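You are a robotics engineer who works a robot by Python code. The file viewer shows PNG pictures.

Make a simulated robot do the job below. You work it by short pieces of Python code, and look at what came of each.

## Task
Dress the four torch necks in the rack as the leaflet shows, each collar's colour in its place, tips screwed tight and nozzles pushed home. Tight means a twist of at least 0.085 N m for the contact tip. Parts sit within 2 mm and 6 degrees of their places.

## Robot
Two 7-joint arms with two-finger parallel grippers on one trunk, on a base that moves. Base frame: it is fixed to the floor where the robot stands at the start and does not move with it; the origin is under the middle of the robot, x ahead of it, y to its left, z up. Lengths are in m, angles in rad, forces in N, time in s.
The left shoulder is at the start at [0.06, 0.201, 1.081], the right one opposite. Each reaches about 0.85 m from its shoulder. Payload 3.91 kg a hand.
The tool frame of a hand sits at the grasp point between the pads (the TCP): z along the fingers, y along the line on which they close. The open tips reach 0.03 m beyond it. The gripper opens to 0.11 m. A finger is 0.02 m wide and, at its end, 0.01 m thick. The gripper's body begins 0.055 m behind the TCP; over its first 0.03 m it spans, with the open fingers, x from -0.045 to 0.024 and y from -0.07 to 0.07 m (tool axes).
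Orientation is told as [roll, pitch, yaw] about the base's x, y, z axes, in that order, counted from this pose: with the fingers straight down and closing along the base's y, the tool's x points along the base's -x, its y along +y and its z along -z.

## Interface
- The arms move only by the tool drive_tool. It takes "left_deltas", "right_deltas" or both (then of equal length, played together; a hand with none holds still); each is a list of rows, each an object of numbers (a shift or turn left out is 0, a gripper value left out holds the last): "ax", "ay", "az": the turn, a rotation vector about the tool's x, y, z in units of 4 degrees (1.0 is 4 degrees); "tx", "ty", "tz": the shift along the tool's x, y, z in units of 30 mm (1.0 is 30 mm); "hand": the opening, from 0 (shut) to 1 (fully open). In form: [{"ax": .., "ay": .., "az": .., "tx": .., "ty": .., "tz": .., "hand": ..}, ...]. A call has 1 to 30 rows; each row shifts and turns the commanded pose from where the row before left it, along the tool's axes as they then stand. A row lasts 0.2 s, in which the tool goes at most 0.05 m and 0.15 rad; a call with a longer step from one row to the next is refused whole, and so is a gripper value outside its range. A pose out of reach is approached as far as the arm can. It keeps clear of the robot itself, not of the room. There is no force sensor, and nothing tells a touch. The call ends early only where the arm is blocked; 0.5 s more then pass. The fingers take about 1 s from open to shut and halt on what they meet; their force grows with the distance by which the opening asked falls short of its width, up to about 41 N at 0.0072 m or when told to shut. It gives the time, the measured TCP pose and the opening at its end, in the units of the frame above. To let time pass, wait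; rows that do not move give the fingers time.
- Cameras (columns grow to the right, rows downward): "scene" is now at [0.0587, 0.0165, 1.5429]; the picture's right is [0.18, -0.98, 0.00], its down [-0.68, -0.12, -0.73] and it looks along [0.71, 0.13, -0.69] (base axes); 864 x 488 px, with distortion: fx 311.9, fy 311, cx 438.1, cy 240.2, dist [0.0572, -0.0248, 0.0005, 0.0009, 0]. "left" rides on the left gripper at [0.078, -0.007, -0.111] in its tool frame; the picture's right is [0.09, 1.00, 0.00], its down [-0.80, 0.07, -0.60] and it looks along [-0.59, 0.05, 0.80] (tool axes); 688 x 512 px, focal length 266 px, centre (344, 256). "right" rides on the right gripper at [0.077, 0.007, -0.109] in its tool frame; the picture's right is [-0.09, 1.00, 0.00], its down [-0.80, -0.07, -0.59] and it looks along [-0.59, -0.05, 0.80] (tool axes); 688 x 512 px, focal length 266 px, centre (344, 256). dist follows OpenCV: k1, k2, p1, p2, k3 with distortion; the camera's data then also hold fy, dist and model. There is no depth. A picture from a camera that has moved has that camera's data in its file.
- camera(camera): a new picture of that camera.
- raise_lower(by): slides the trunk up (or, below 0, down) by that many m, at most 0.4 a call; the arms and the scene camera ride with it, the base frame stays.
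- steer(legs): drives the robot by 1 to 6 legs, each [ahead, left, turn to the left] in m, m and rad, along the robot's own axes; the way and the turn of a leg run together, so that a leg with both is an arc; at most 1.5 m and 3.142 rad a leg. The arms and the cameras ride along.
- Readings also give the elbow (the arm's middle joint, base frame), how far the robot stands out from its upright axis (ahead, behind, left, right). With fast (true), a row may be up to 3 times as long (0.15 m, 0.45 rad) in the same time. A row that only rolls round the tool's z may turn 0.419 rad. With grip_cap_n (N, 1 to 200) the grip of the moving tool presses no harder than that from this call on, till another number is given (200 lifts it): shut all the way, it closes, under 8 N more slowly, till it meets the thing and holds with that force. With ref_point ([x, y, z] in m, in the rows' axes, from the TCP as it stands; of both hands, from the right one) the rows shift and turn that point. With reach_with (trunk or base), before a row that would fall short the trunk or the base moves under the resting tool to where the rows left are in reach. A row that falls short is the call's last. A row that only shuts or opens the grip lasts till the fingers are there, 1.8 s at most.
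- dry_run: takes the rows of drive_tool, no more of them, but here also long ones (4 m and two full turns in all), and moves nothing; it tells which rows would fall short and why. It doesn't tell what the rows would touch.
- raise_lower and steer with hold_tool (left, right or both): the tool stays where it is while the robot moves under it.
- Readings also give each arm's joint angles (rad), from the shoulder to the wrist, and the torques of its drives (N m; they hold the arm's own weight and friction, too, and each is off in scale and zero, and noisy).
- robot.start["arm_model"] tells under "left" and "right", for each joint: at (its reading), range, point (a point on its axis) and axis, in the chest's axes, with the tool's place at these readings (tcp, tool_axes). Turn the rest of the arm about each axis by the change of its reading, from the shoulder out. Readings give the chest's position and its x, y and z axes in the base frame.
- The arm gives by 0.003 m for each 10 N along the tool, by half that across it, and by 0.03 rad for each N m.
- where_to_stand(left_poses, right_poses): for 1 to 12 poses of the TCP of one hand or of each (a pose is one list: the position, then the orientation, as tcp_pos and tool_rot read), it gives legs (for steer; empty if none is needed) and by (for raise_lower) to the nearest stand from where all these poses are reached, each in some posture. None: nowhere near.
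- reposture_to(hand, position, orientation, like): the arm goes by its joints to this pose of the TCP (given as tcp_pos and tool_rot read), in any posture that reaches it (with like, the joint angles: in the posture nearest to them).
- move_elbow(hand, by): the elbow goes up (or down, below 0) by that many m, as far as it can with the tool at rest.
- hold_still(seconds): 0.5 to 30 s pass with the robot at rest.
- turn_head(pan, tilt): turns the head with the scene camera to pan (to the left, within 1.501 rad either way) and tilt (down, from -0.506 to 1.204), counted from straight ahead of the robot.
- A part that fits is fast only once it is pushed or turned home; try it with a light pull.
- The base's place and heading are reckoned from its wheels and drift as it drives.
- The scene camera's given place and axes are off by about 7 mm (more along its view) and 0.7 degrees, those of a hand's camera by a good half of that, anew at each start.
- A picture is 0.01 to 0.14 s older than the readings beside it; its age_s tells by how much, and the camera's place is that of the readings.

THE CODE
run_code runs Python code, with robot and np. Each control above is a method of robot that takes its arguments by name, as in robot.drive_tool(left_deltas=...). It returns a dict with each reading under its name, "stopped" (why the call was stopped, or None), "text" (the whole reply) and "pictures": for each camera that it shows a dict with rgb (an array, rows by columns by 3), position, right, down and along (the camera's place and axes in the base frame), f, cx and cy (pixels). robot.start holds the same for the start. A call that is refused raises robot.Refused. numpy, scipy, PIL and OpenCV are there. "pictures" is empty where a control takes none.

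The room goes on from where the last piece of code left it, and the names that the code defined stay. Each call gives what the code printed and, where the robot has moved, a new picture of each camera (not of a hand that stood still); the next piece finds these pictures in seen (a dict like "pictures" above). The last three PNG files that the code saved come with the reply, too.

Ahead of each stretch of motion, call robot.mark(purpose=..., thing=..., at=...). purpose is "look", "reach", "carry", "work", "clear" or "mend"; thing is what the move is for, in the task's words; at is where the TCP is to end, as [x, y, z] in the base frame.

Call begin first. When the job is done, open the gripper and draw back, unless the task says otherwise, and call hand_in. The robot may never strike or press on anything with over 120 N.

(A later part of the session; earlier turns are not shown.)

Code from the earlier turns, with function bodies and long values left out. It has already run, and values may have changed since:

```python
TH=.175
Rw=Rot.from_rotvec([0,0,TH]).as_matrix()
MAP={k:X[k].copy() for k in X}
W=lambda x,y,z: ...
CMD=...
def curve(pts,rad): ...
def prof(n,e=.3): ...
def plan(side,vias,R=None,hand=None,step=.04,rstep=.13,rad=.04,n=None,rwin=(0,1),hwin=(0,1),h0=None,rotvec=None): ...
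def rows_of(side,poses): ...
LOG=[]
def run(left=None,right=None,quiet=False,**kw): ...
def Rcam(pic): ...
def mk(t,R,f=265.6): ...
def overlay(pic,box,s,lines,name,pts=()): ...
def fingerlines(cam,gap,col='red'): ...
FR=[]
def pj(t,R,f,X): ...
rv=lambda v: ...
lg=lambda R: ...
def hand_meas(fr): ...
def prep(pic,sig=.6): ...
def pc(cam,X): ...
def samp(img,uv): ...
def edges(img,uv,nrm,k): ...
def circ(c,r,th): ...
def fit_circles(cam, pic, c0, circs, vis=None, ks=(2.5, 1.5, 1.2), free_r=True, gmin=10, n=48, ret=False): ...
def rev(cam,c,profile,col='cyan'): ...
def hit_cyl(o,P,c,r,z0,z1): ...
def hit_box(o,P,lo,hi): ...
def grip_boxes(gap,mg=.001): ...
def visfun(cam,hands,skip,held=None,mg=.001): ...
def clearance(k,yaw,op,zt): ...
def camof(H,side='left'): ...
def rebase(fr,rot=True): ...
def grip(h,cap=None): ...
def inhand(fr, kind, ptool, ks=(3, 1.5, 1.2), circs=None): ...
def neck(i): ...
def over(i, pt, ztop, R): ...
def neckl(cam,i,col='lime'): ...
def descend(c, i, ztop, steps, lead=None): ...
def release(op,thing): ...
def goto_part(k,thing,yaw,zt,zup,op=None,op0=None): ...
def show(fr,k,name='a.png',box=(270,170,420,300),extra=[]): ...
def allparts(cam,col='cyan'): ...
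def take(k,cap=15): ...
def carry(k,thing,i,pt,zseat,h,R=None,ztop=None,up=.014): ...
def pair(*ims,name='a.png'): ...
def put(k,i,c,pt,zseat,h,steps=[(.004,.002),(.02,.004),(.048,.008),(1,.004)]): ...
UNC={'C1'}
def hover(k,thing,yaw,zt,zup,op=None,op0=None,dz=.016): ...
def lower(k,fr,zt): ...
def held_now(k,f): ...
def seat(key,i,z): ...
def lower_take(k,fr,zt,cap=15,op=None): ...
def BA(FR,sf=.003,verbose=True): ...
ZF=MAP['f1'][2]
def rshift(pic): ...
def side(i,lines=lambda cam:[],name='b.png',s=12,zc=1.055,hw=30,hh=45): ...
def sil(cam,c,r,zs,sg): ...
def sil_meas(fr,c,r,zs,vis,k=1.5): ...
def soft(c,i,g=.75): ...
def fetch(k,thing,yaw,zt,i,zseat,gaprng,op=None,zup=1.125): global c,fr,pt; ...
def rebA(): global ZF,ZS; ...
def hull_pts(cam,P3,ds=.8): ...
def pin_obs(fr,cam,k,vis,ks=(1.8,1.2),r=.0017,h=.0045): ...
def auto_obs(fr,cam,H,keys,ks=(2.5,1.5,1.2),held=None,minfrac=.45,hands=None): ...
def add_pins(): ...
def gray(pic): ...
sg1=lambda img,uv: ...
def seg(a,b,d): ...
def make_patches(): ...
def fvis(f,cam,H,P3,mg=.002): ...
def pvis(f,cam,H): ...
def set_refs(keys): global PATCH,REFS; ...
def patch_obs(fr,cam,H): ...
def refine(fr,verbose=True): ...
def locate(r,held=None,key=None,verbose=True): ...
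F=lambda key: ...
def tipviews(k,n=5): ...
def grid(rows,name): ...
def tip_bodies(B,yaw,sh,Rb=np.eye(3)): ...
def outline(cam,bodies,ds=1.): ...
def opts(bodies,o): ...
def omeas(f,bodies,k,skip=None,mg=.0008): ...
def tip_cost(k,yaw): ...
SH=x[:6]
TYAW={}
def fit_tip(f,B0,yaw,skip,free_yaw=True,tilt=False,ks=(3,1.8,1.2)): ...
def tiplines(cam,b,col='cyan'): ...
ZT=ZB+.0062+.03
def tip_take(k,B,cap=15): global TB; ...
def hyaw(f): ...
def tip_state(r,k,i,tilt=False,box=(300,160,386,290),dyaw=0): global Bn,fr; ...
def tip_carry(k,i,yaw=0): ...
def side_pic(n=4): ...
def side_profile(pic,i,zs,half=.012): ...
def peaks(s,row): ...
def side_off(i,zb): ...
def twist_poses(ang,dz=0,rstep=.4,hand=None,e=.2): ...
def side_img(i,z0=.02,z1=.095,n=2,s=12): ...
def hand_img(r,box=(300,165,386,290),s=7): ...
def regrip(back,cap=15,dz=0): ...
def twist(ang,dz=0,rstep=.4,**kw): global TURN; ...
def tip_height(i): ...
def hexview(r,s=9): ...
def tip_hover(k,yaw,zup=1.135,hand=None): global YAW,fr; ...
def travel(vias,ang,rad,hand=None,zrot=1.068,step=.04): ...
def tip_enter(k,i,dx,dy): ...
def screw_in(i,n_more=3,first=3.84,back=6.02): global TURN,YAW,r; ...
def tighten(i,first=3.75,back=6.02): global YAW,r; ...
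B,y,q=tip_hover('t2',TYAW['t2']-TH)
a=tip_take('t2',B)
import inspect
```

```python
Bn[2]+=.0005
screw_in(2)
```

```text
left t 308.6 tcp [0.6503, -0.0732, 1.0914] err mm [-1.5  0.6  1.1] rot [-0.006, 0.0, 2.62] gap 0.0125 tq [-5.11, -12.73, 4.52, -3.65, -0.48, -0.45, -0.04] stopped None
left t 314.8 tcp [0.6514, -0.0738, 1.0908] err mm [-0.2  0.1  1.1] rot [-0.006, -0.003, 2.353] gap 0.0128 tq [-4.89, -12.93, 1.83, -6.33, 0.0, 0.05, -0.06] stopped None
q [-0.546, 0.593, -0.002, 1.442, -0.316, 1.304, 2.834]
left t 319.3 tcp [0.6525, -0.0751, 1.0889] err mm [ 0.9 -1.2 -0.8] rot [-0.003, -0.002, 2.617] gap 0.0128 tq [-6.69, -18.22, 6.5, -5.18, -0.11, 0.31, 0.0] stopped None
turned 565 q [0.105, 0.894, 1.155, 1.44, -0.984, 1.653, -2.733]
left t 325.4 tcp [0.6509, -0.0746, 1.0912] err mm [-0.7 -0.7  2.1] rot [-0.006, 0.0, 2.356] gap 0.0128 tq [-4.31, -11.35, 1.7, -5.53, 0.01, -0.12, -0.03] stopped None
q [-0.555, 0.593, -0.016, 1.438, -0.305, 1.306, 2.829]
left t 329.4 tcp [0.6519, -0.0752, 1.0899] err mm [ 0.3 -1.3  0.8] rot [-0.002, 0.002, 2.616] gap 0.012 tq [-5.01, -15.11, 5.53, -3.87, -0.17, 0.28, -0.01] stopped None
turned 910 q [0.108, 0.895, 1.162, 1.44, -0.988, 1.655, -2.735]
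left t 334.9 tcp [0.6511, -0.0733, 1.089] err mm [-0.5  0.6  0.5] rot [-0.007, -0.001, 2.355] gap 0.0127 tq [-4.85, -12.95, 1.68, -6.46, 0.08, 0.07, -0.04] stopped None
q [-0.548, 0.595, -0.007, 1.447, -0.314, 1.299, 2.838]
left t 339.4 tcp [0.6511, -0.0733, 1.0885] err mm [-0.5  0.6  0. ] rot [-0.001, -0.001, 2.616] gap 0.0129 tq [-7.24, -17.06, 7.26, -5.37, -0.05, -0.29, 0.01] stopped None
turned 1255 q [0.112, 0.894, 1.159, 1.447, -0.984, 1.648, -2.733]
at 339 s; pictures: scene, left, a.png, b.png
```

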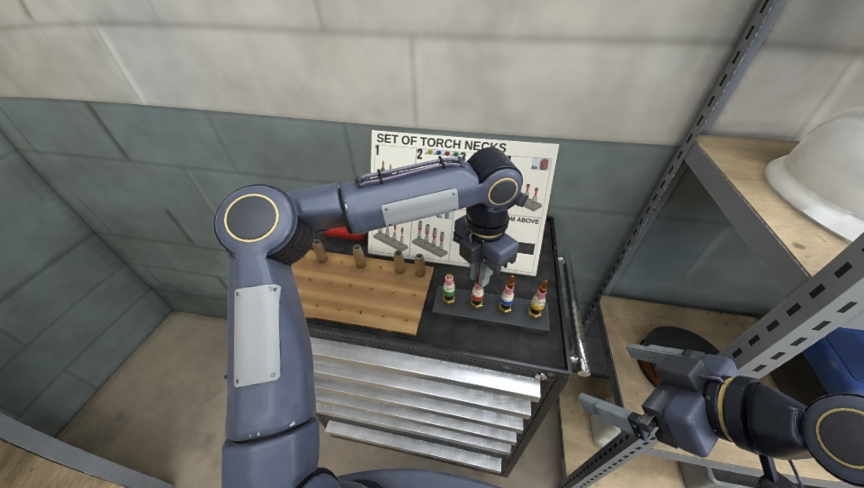

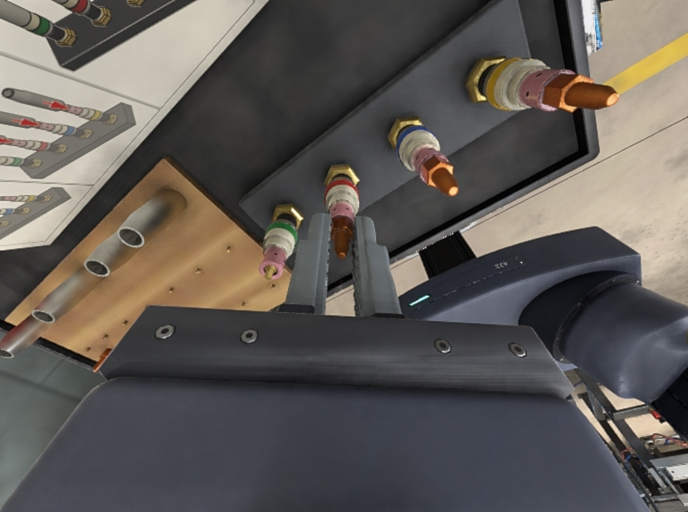

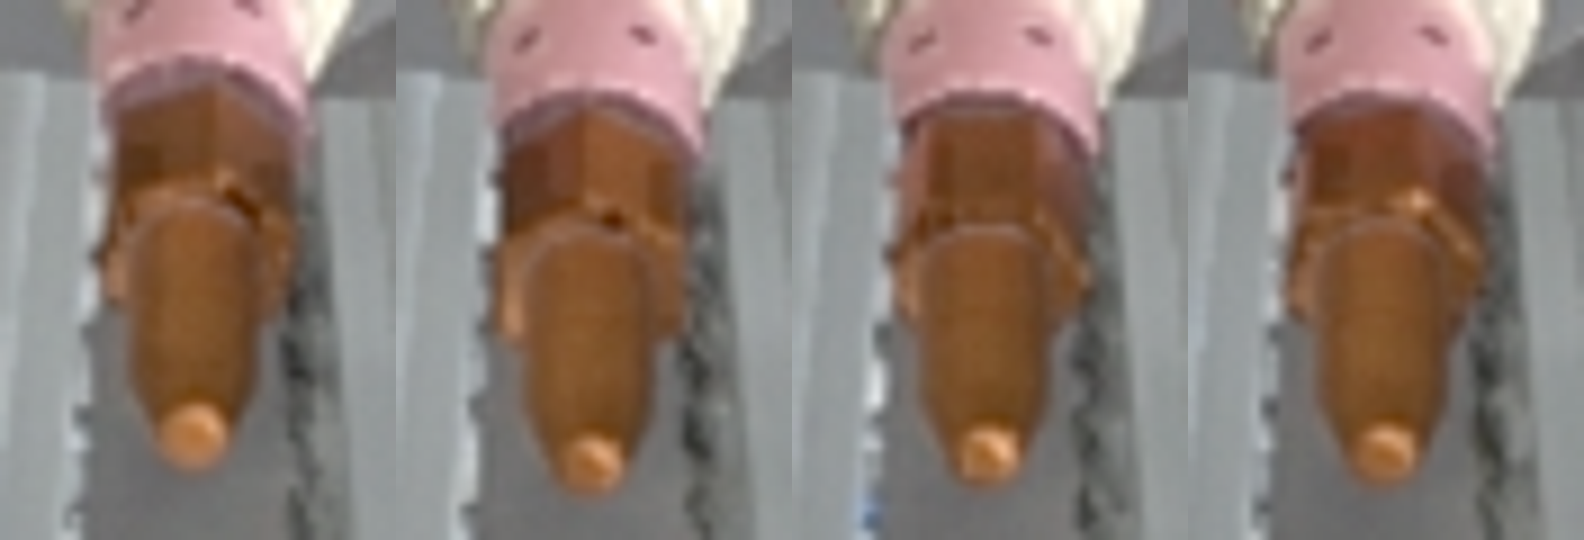

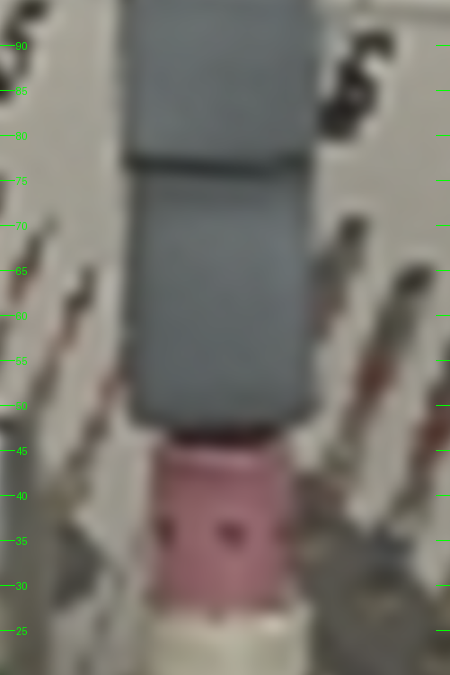

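```python
tighten(2)
```

```text
left t 345.9 tcp [0.6506, -0.0743, 1.0907] err mm [-1.  -0.4  2.7] rot [-0.002, -0.002, 2.351] gap 0.0133 tq [-4.42, -11.26, 1.55, -5.6, 0.09, -0.08, -0.07] stopped None
left t 348.7 tcp [0.6517, -0.0736, 1.0907] err mm [0.1 0.3 2.7] rot [0.003, 0.001, -1.396] gap 0.0123 tq [-4.34, -13.35, 4.05, -4.46, -0.17, 0.11, -0.12] stopped None
turned 1470 q [-0.068, 0.71, 0.759, 1.443, -0.724, 1.466, -0.623]
left t 349.6 tcp [0.6518, -0.0735, 1.0907] err mm [0.2 0.4 2.7] rot [0.0, 0.0, -1.827] gap 0.0123 tq [-4.23, -12.86, 4.26, -4.04, -0.23, 0.08, -0.18] stopped None
turned 1495 q [-0.031, 0.737, 0.831, 1.442, -0.766, 1.494, -1.026]
[-0.12, -0.18] yaw -2.0060000000000002
at 350 s; pictures: scene, left, a.png
```

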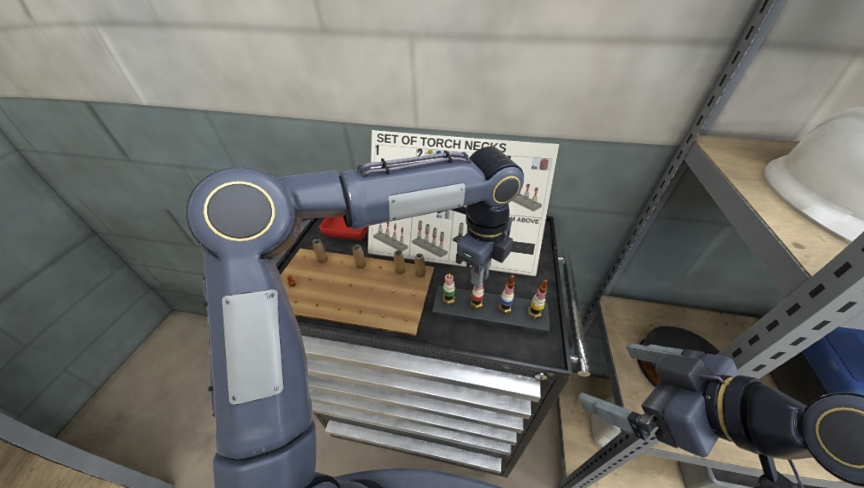

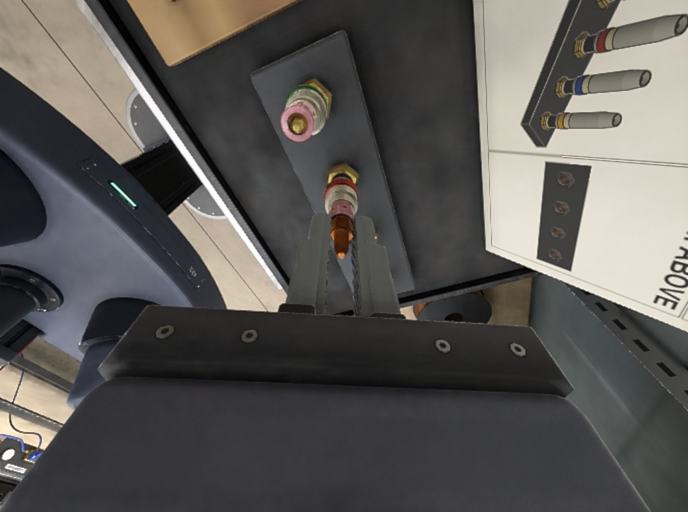

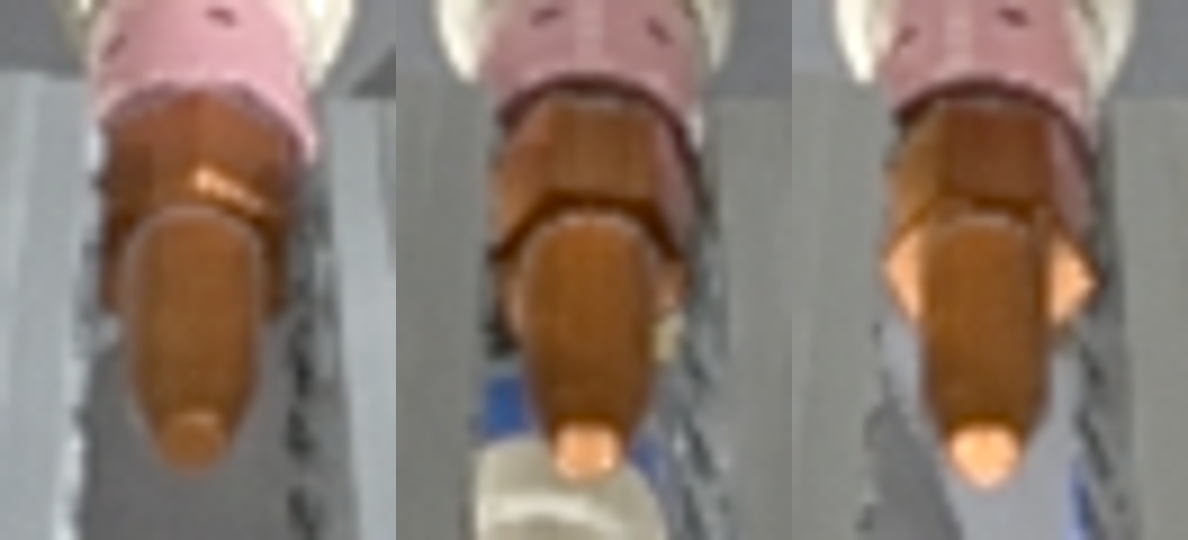

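```python
rs=[robot.camera(camera='left') for _ in range(6)]
print([x.get('left_joint torques') for x in rs]); print(rs[0].keys())
print([(l['r']['time'],l['r']['left_joint torques'][6]) for l in LOG[-45:]])
```

```text
[None, None, None, None, None, None]
dict_keys(['stopped', 'text', 'taken', 'pictures'])
[(217.4, -0.07), (218.3, -0.03), (219.3, 0.04), (220.3, 0.0), (221.4, -0.08), (222.4, -0.07), (223.3, -0.03), (224.3, -0.06), (229.1, -0.01), (230.6, -0.09), (231.6, -0.08), (232.5, -0.11), (233.5, -0.15), (234.6, -0.14), (235.7, -0.13), (236.5, -0.05), (243.0, -0.04), (245.7, 0.0), (248.4, -0.07), (249.7, -0.03), (253.3, -0.04), (258.8, -0.06), (262.9, -0.02), (268.4, 0.0), (272.8, 0.01), (279.2, -0.04), (283.2, -0.06), (289.0, -0.04), (291.8, -0.11), (292.8, -0.16), (293.5, -0.04), (297.6, -0.08), (300.2, -0.05), (303.7, -0.1), (305.0, 0.03), (308.6, -0.04), (314.8, -0.06), (319.3, 0.0), (325.4, -0.03), (329.4, -0.01), (334.9, -0.04), (339.4, 0.01), (345.9, -0.07), (348.7, -0.12), (349.6, -0.18)]
at 350 s; pictures: none, as the robot has not moved
```

```python
release(.19,'contact tip'); seat('T2',2,ZF+.045+SH[5]); UNC.discard('T2')
print(MAP['t1']@Rw, TYAW['t1']-TH, clearance('t1',TYAW['t1'],.021,ZT-.03))
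B,y,q=tip_hover('t1',TYAW['t1']-TH)
print(tip_height(2),tip_height(3),tip_height(4))
```

```text
[0.6098 0.2364 0.9979] -0.5530638602147097 (np.float64(4.4), 'pin')
left t 354.9 tcp [0.5601, 0.3388, 1.0338] err mm [ 0.8 -0.1  1.1] rot [-0.001, 0.0, -0.381] gap 0.0213 tq [-4.31, -14.19, 2.96, -5.6, -0.1, -0.02, 0.01] stopped None
l355 n 0 19 chi 0.87 sd [0.19 0.11 0.19] hand-cmd mm(W) [0.88 0.79 1.38] mrad [-0.7  1.3 -3.7] out {}
tip off map mm [ 0.063  -0.0758] flats -0.011651034817566575 (77, 0.11) in tool [ 0.0002 -0.0011  0.0666]
noise 1.9
noise 1.2
noise 1.1
77.1 77.2 77.0
at 355 s; pictures: scene, left, a.png
```

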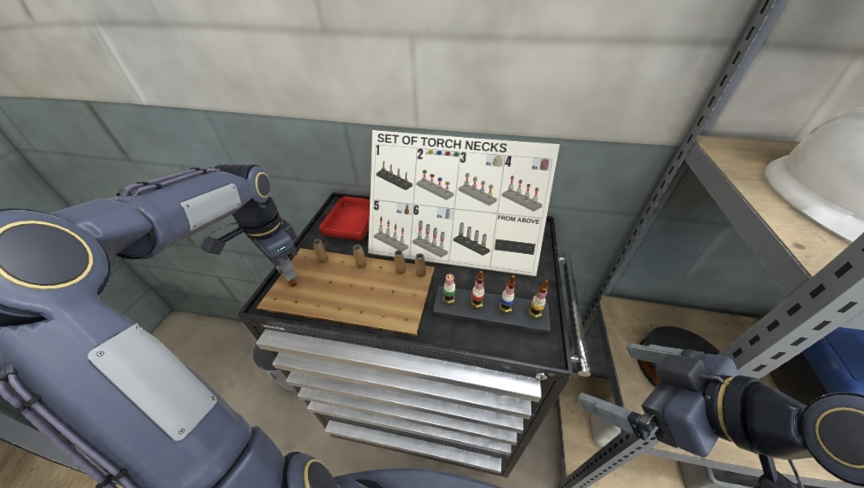

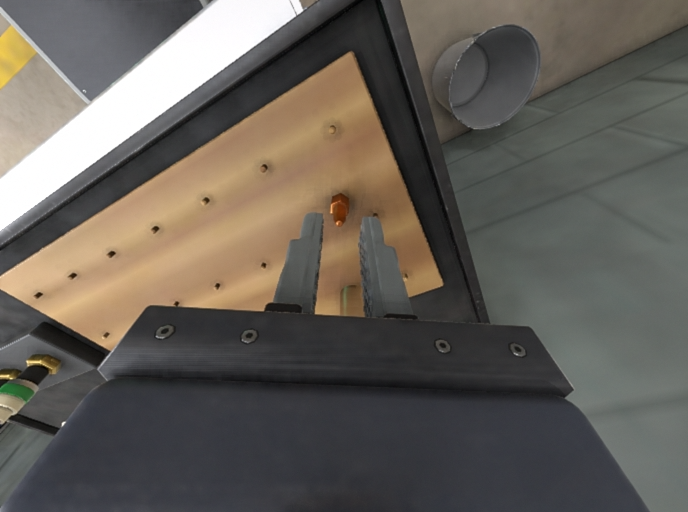

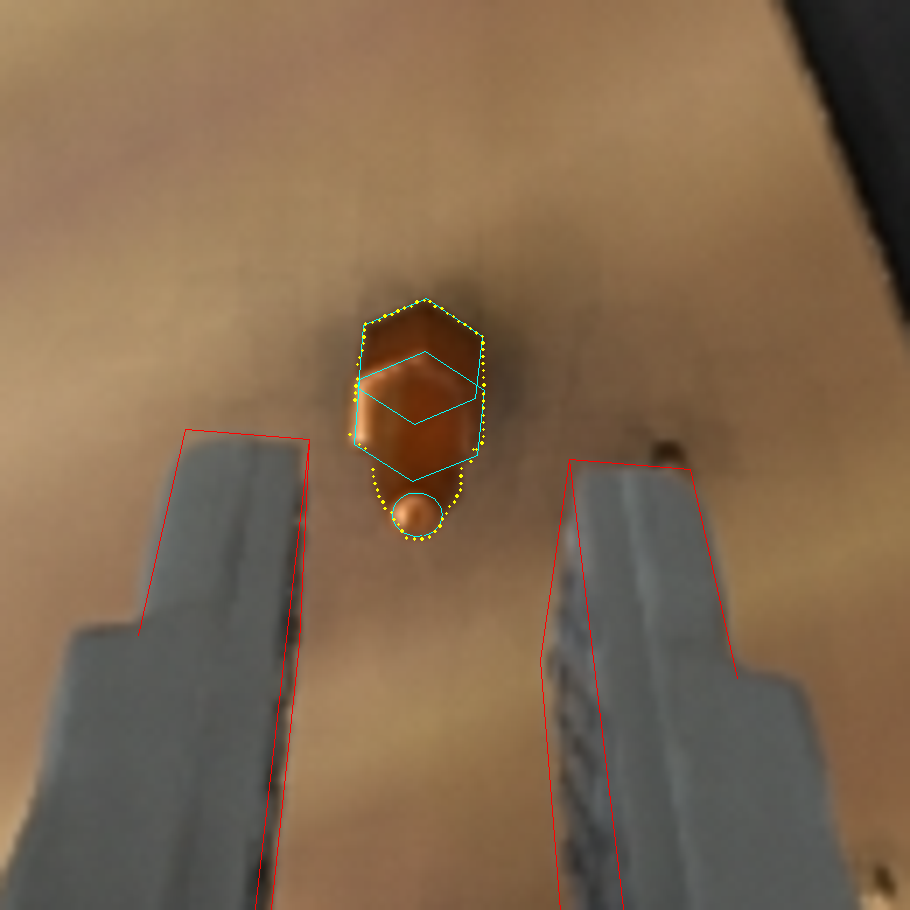

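```python
im=tip_take('t1',B); im.save('c.png')
g=FR[-1]['S']['left_finger_gap']
if .0105<g<.0135:
    tip_carry('t1',1); YAW=0; side_off(1,Bn[2]-ZF)
```

```text
left t 357.4 tcp [0.5597, 0.3384, 1.0044] err mm [1.1 0.5 2.1] rot [-0.001, -0.002, -0.381] gap 0.0124 tq [-3.78, -14.61, 2.82, -5.42, 0.05, 0.07, -0.05] stopped None
l357 n 0 15 chi 0.64 sd [0.17 0.08 0.24] hand-cmd mm(W) [0.97 0.61 2.01] mrad [-0.6 -1.  -4.6] out {}
foot in tool [0.0002 0.0001 0.0368] moved [-0.0519 -0.0404  0.    ] flats -0.08686436036125195 (61, 0.1) tilt fit 0.0020448256353496055
left t 361.7 tcp [0.641, -0.0158, 1.1027] err mm [ 0.5 -1.5 -0. ] rot [0.002, -0.002, 0.168] gap 0.0124 tq [-4.57, -13.0, 3.59, -5.47, 0.0, 0.01, -0.02] stopped None
l362 n 1 58 chi 1.18 sd [0.14 0.12 0.09] hand-cmd mm(W) [ 0.41 -0.17  0.26] mrad [-0.6 -1.2 -4.9] out {}
foot off axis mm (W) [ 0.46 -0.23] above flange 57.26 slip in tool [-0.01 -0.04  0.  ] flats -0.082 (57, 0.13)
noise 1.1
pink [(-10.7, 10), (-8.8, 49), (-6.3, 17), (8.5, 33), (10.6, 20)]
stud [(-10.7, 15), (-8.1, 43), (-2.5, 45), (2.2, 110), (4.8, 29), (7.3, 10), (10.2, 44)]
hex [(-6.0, 69), (-1.0, 15), (1.6, 14), (6.1, 31)]
hand camera says -0.51 [-0.817   0.5766  0.    ]
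at 362 s; pictures: scene, left, c.png, a.png
```

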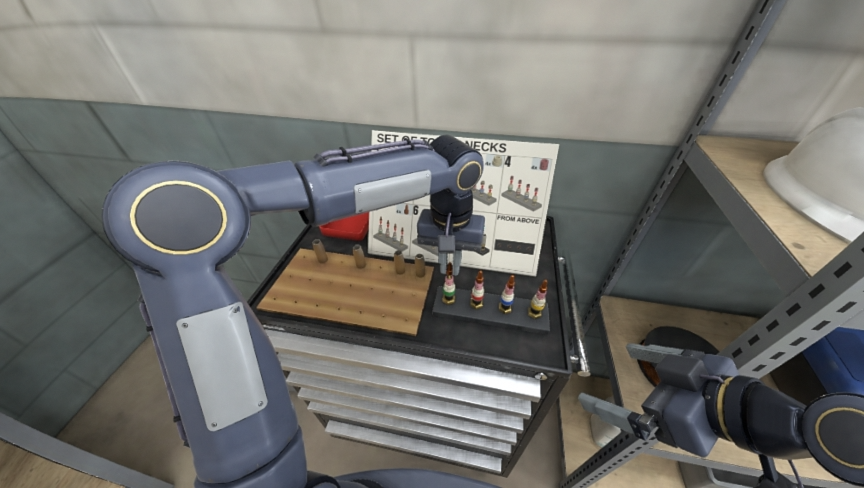

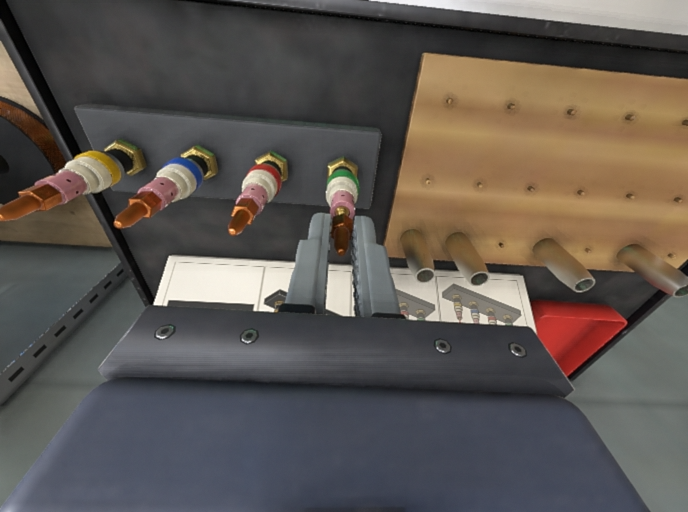

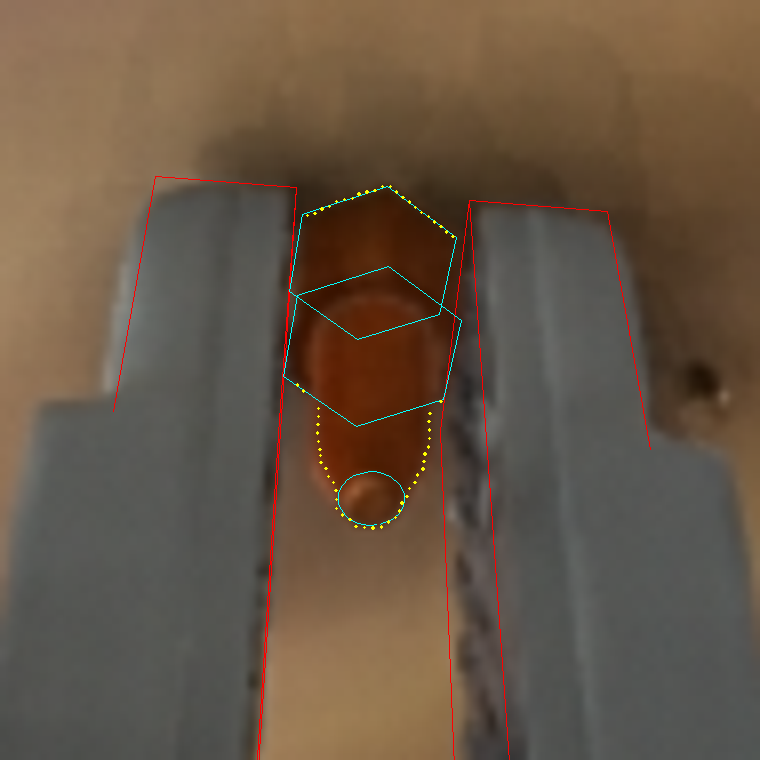

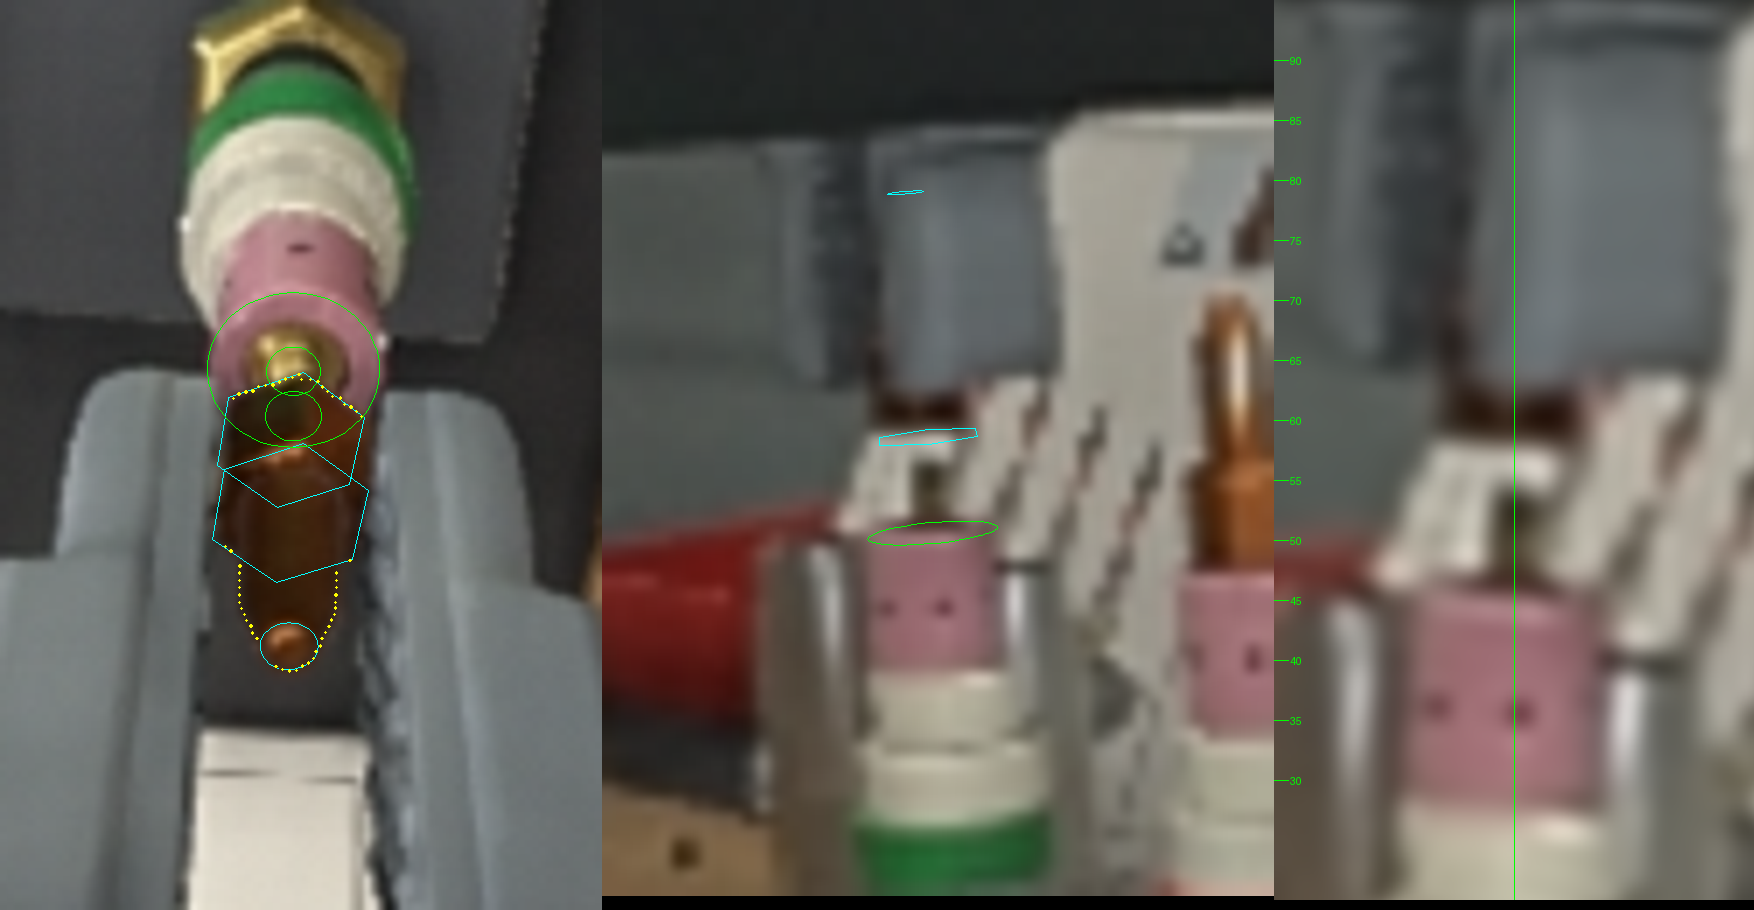

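```python
tip_enter('t1',1,.1,.2)
```

```text
left t 363.1 tcp [0.6405, -0.0135, 1.0986] err mm [-0.1  0.6  2.1] rot [-0.001, -0.005, 0.17] gap 0.0124 tq [-4.38, -12.04, 3.1, -4.77, -0.02, 0.14, -0.05] stopped None
l363 n 2 62 chi 0.96 sd [0.12 0.1  0.09] hand-cmd mm(W) [0.05 0.43 2.  ] mrad [-0.5 -2.5 -4.5] out {}
foot off axis mm (W) [0.15 0.61] above flange 52.74 slip in tool [ 0.1  -0.01 -0.  ] flats -0.125 (54, 0.18)
noise 1.3
pink [(-8.9, 50), (-6.4, 16), (8.3, 25), (10.6, 27)]
stud [(-10.7, 10), (-8.2, 39), (-2.0, 50), (2.1, 114), (4.7, 30), (7.2, 13), (10.3, 48)]
hex [(-5.3, 71), (-0.3, 20), (2.0, 16), (6.0, 48), (8.9, 35)]
hand camera says 0.23 [-0.817   0.5766  0.    ]
at 363 s; pictures: scene, left, a.png
```

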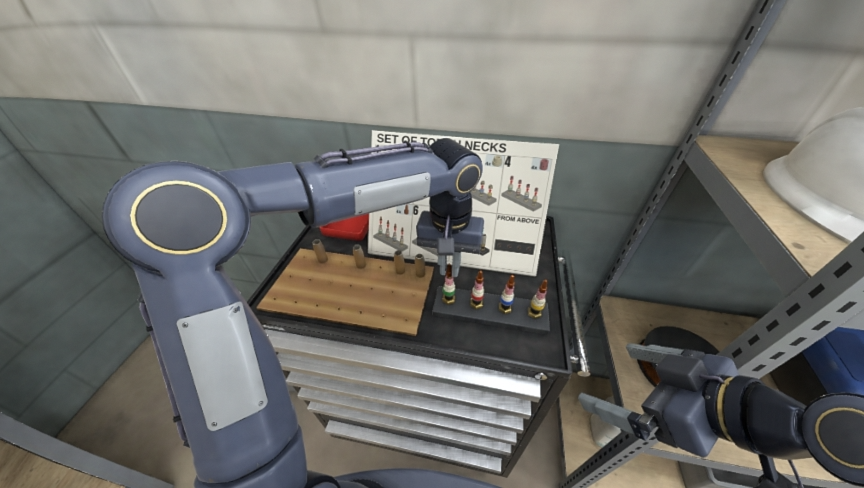

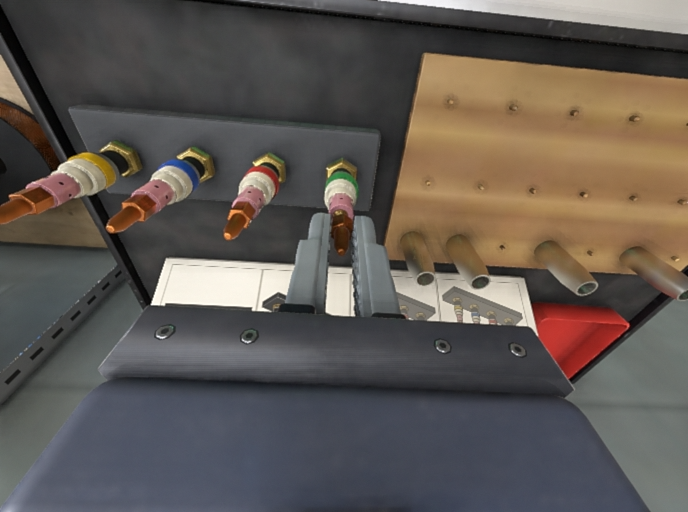

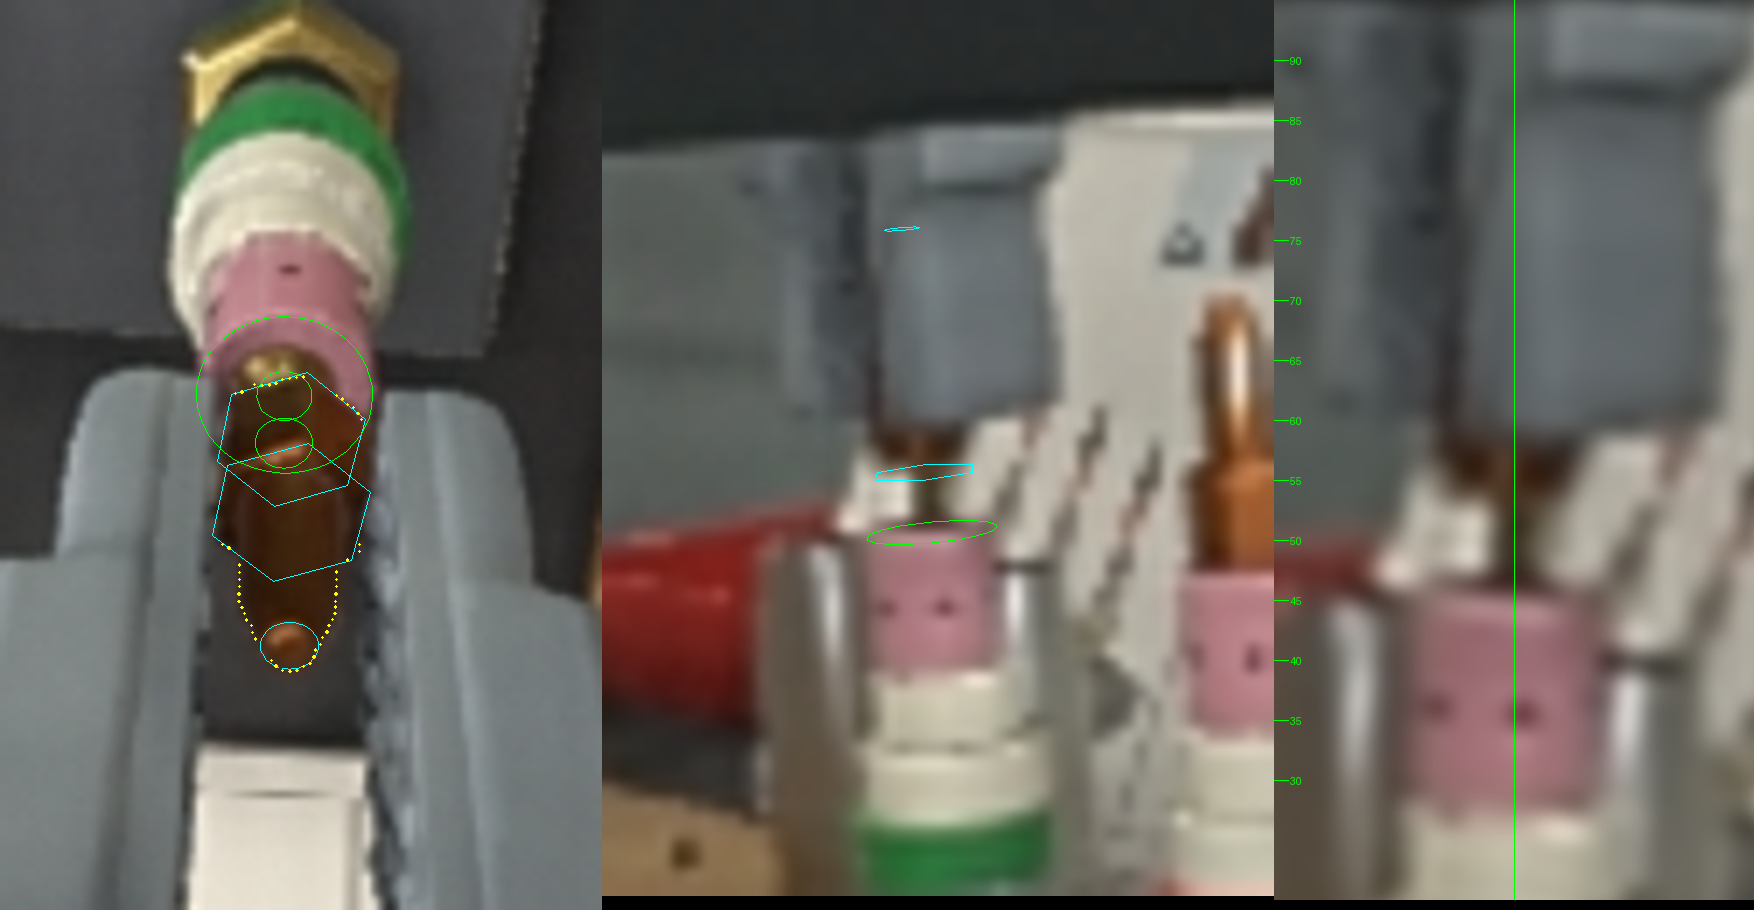

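```python
p,R=CMD['left']; d=Rw@np.array([0.05,-.6,0])*1e-3
r=run(left=[(p+d*a+[0,0,-z*1e-3],R,None) for a,z in((.6,0),(1,.2),(1,.7),(1,1.2),(1,1.6),(1,1.6))])
tip_state(r,'t1',1); side_off(1,Bn[2]-ZF)
```

```text
left t 364.4 tcp [0.6393, -0.014, 1.0954] err mm [-1.4  0.7  0.5] rot [-0.001, -0.003, 0.17] gap 0.0124 tq [-4.72, -12.73, 3.46, -5.33, -0.01, 0.0, -0.02] stopped None
l364 n 1 63 chi 1.03 sd [0.13 0.09 0.09] hand-cmd mm(W) [0.01 0.62 1.09] mrad [-0.2 -0.7 -4.5] out {}
foot off axis mm (W) [0.08 0.25] above flange 50.23 slip in tool [ 0.11  0.03 -0.  ] flats -0.104 (55, 0.13)
noise 1.6
pink [(-10.6, 13), (-8.8, 53), (-6.2, 14), (-4.2, 12), (8.5, 32), (10.6, 23)]
stud [(-10.7, 15), (-8.3, 45), (-4.3, 47), (2.3, 68), (4.7, 9), (7.2, 27), (10.1, 39)]
hex [(-9.8, 32), (-4.8, 83), (-1.2, 15), (1.3, 11), (6.5, 70), (9.2, 62)]
hand camera says 0.08 [-0.817   0.5766  0.    ]
at 364 s; pictures: scene, a.png
```

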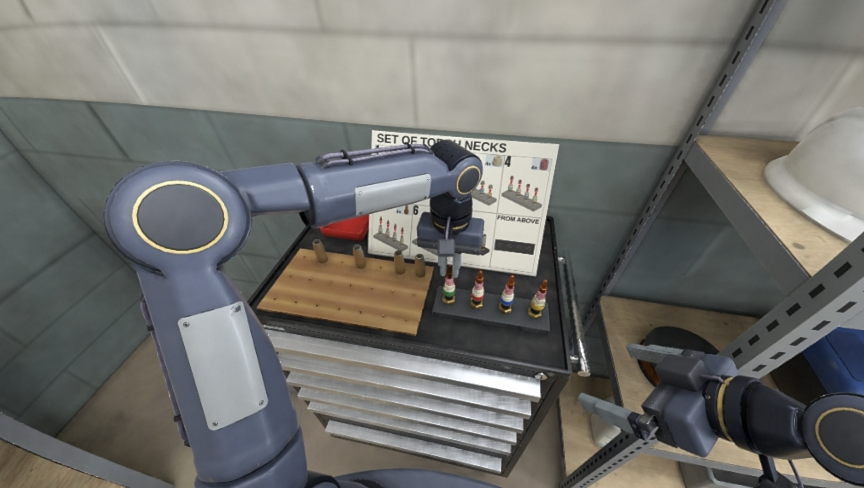

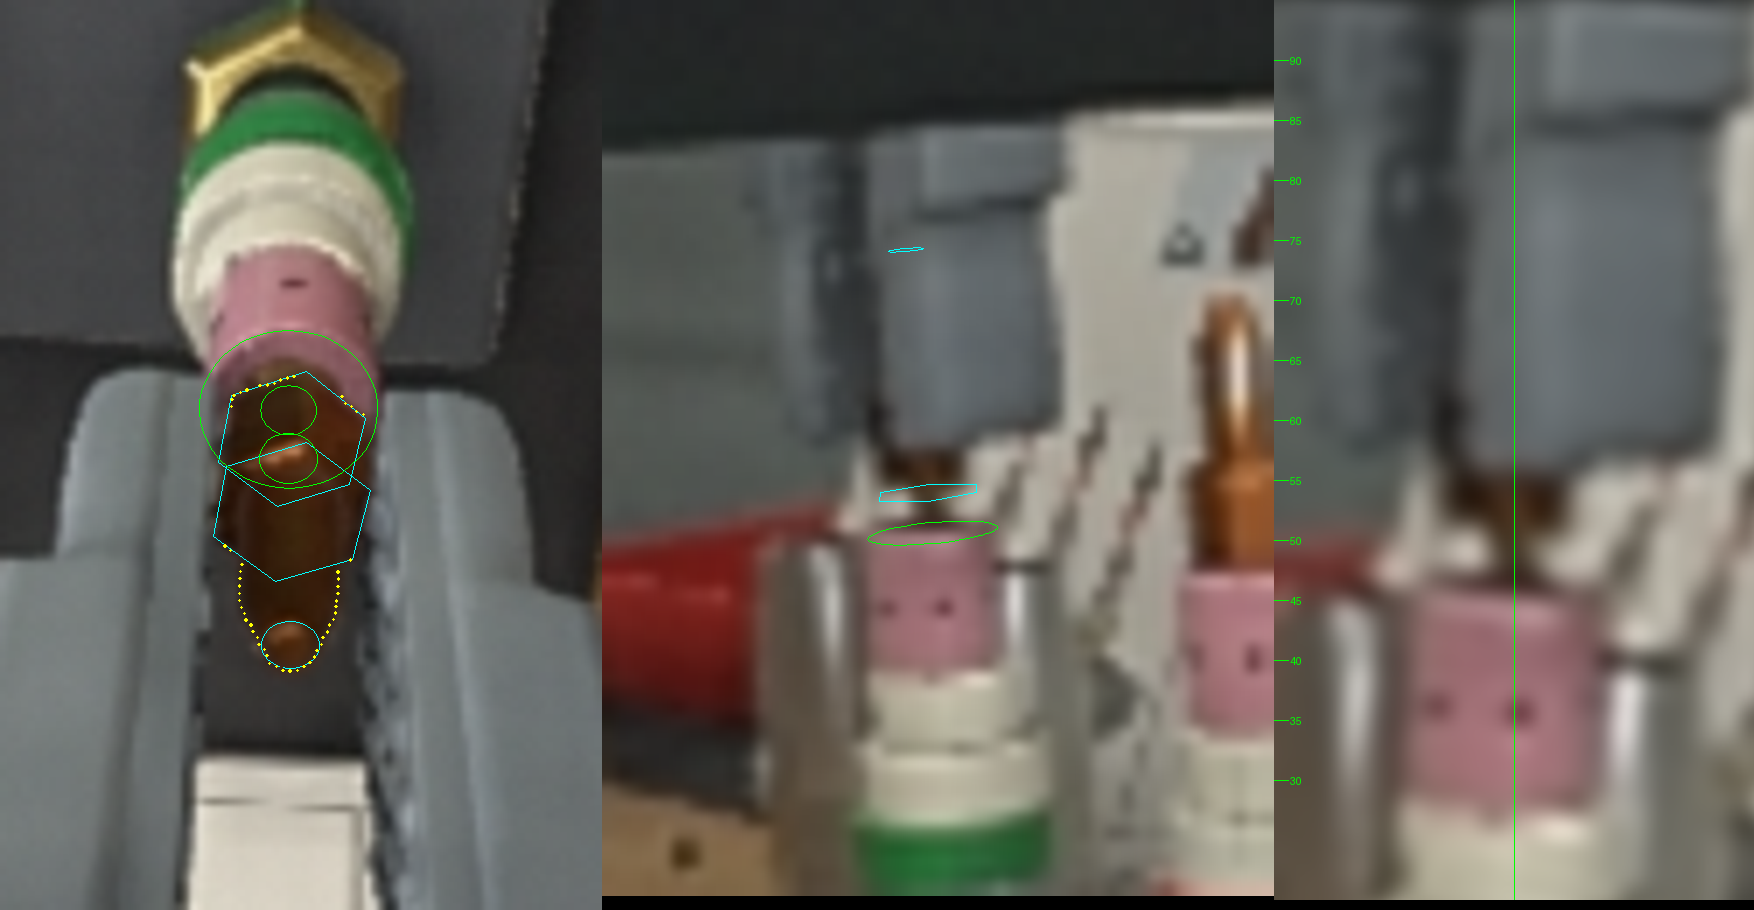

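```python
Bn[2]+=.0005
screw_in(1)
```

```text
left t 368.1 tcp [0.6405, -0.0148, 1.0929] err mm [-0.  -0.1  2.4] rot [-0.001, -0.003, 2.621] gap 0.0124 tq [-5.07, -13.31, 4.75, -3.02, -0.47, -0.88, -0.07] stopped None
left t 374.0 tcp [0.6393, -0.0151, 1.0911] err mm [-1.1 -0.3  1.2] rot [0.0, 0.0, 2.358] gap 0.0131 tq [-5.81, -11.88, 3.26, -6.24, 0.31, -0.39, -0.02] stopped None
q [-0.321, 0.501, 0.159, 1.527, -0.403, 1.306, 2.793]
left t 378.0 tcp [0.6394, -0.0154, 1.0906] err mm [-1.  -0.6  0.7] rot [0.0, -0.007, 2.61] gap 0.013 tq [-6.11, -15.73, 6.58, -5.52, -0.9, -0.49, -0.03] stopped None
turned 565 q [0.307, 0.874, 1.292, 1.518, -1.021, 1.702, -2.801]
left t 383.7 tcp [0.6393, -0.0153, 1.091] err mm [-1.1 -0.5  1.7] rot [-0.007, 0.002, 2.356] gap 0.0131 tq [-5.32, -10.24, 2.21, -5.36, 0.25, -0.17, 0.03] stopped None
q [-0.319, 0.497, 0.162, 1.532, -0.408, 1.299, 2.794]
left t 387.8 tcp [0.6416, -0.0153, 1.0902] err mm [ 1.2 -0.5  0.9] rot [0.001, 0.002, 2.614] gap 0.0122 tq [-4.71, -14.95, 5.58, -3.68, -0.16, 0.22, 0.04] stopped None
turned 910 q [0.312, 0.869, 1.292, 1.527, -1.019, 1.688, -2.798]
left t 393.4 tcp [0.6402, -0.0156, 1.0883] err mm [-0.2 -0.8 -0.4] rot [-0.004, -0.007, 2.35] gap 0.013 tq [-4.29, -12.48, 2.07, -6.1, -0.11, 0.08, -0.02] stopped None
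q [-0.328, 0.503, 0.148, 1.527, -0.401, 1.306, 2.784]
left t 397.4 tcp [0.6398, -0.0148, 1.0894] err mm [-0.6 -0.   0.7] rot [-0.002, 0.0, 2.616] gap 0.0128 tq [-4.75, -14.77, 5.76, -4.09, -0.29, 0.43, -0.05] stopped None
turned 1255 q [0.316, 0.874, 1.292, 1.532, -1.026, 1.688, -2.794]
at 397 s; pictures: scene, left, a.png, b.png
```

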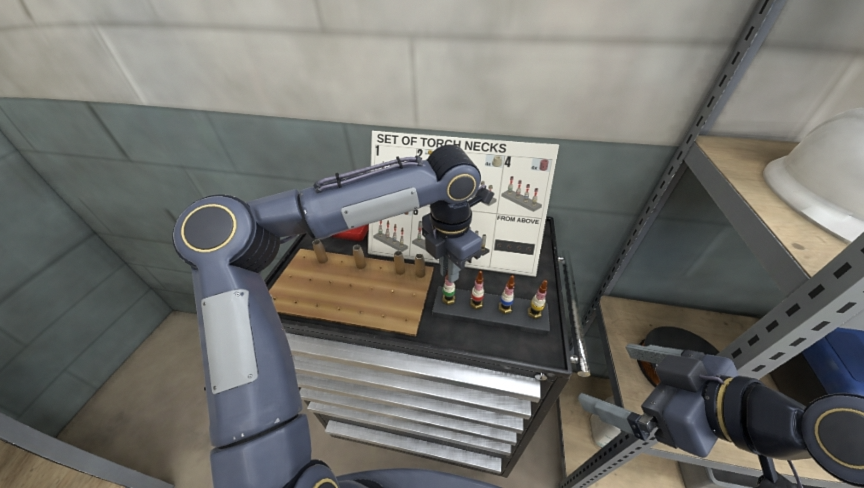

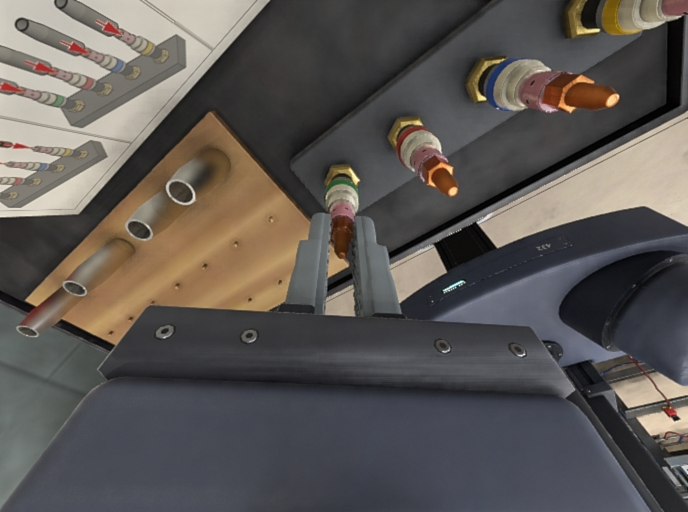

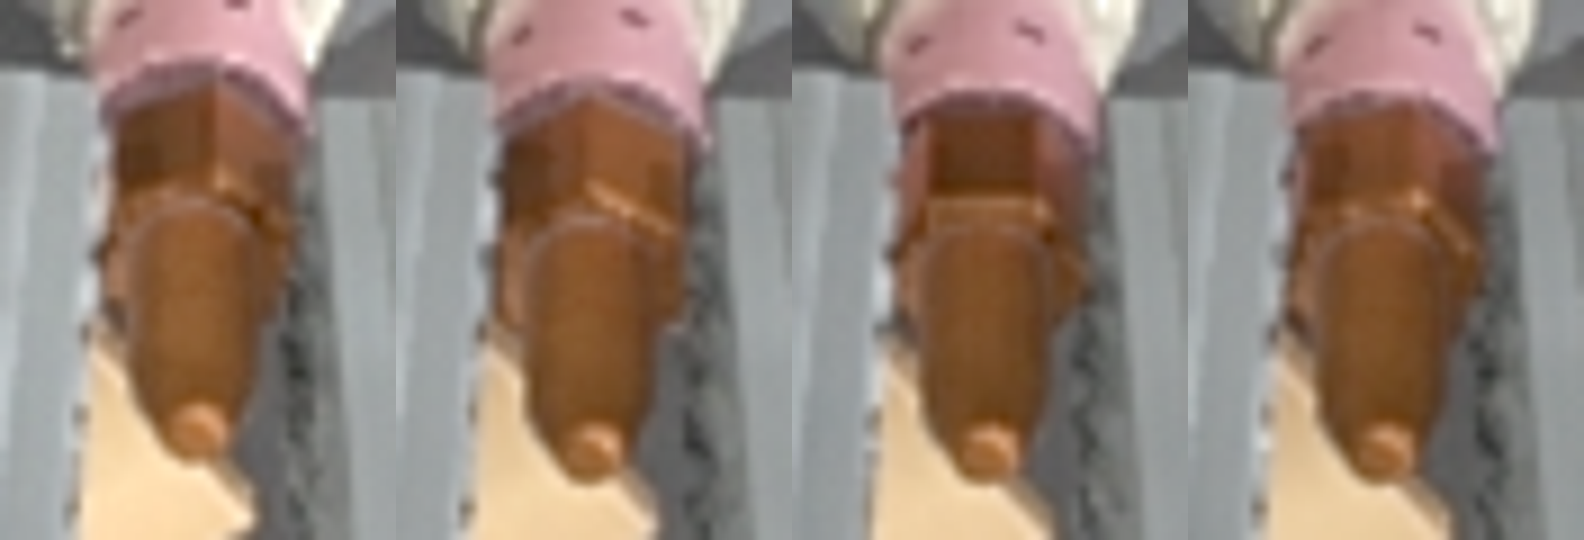

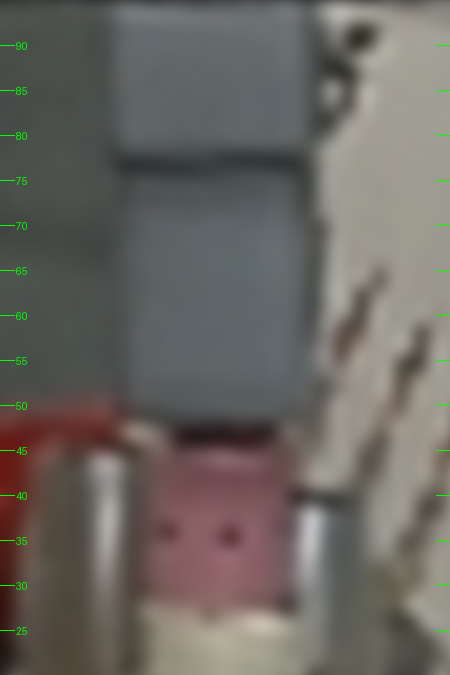

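```python
tighten(1)
```

```text
left t 403.1 tcp [0.6398, -0.0146, 1.0894] err mm [-0.6  0.2  1.2] rot [0.0, 0.002, 2.351] gap 0.0132 tq [-4.52, -12.46, 2.27, -6.11, -0.12, 0.13, -0.02] stopped None
left t 406.1 tcp [0.64, -0.0153, 1.0894] err mm [-0.4 -0.5  1.2] rot [0.004, 0.001, -1.395] gap 0.0121 tq [-4.41, -14.29, 4.38, -4.79, -0.3, 0.17, -0.14] stopped None
turned 1470 q [0.147, 0.651, 0.89, 1.531, -0.764, 1.477, -0.689]
left t 407.1 tcp [0.6401, -0.0146, 1.0895] err mm [-0.3  0.2  1.3] rot [-0.001, 0.0, -1.831] gap 0.0124 tq [-4.33, -13.72, 4.65, -4.88, -0.31, 0.18, -0.12] stopped None
turned 1495 q [0.195, 0.691, 0.981, 1.527, -0.817, 1.518, -1.091]
left t 408.0 tcp [0.6403, -0.0146, 1.0896] err mm [-0.1  0.2  1.4] rot [0.0, 0.002, -2.274] gap 0.0127 tq [-4.63, -14.0, 4.99, -4.47, -0.02, 0.15, -0.03] stopped None
turned 1520 q [0.225, 0.724, 1.049, 1.529, -0.86, 1.548, -1.504]
[-0.14, -0.12, -0.03] yaw -2.442
at 408 s; pictures: scene, left, a.png
```

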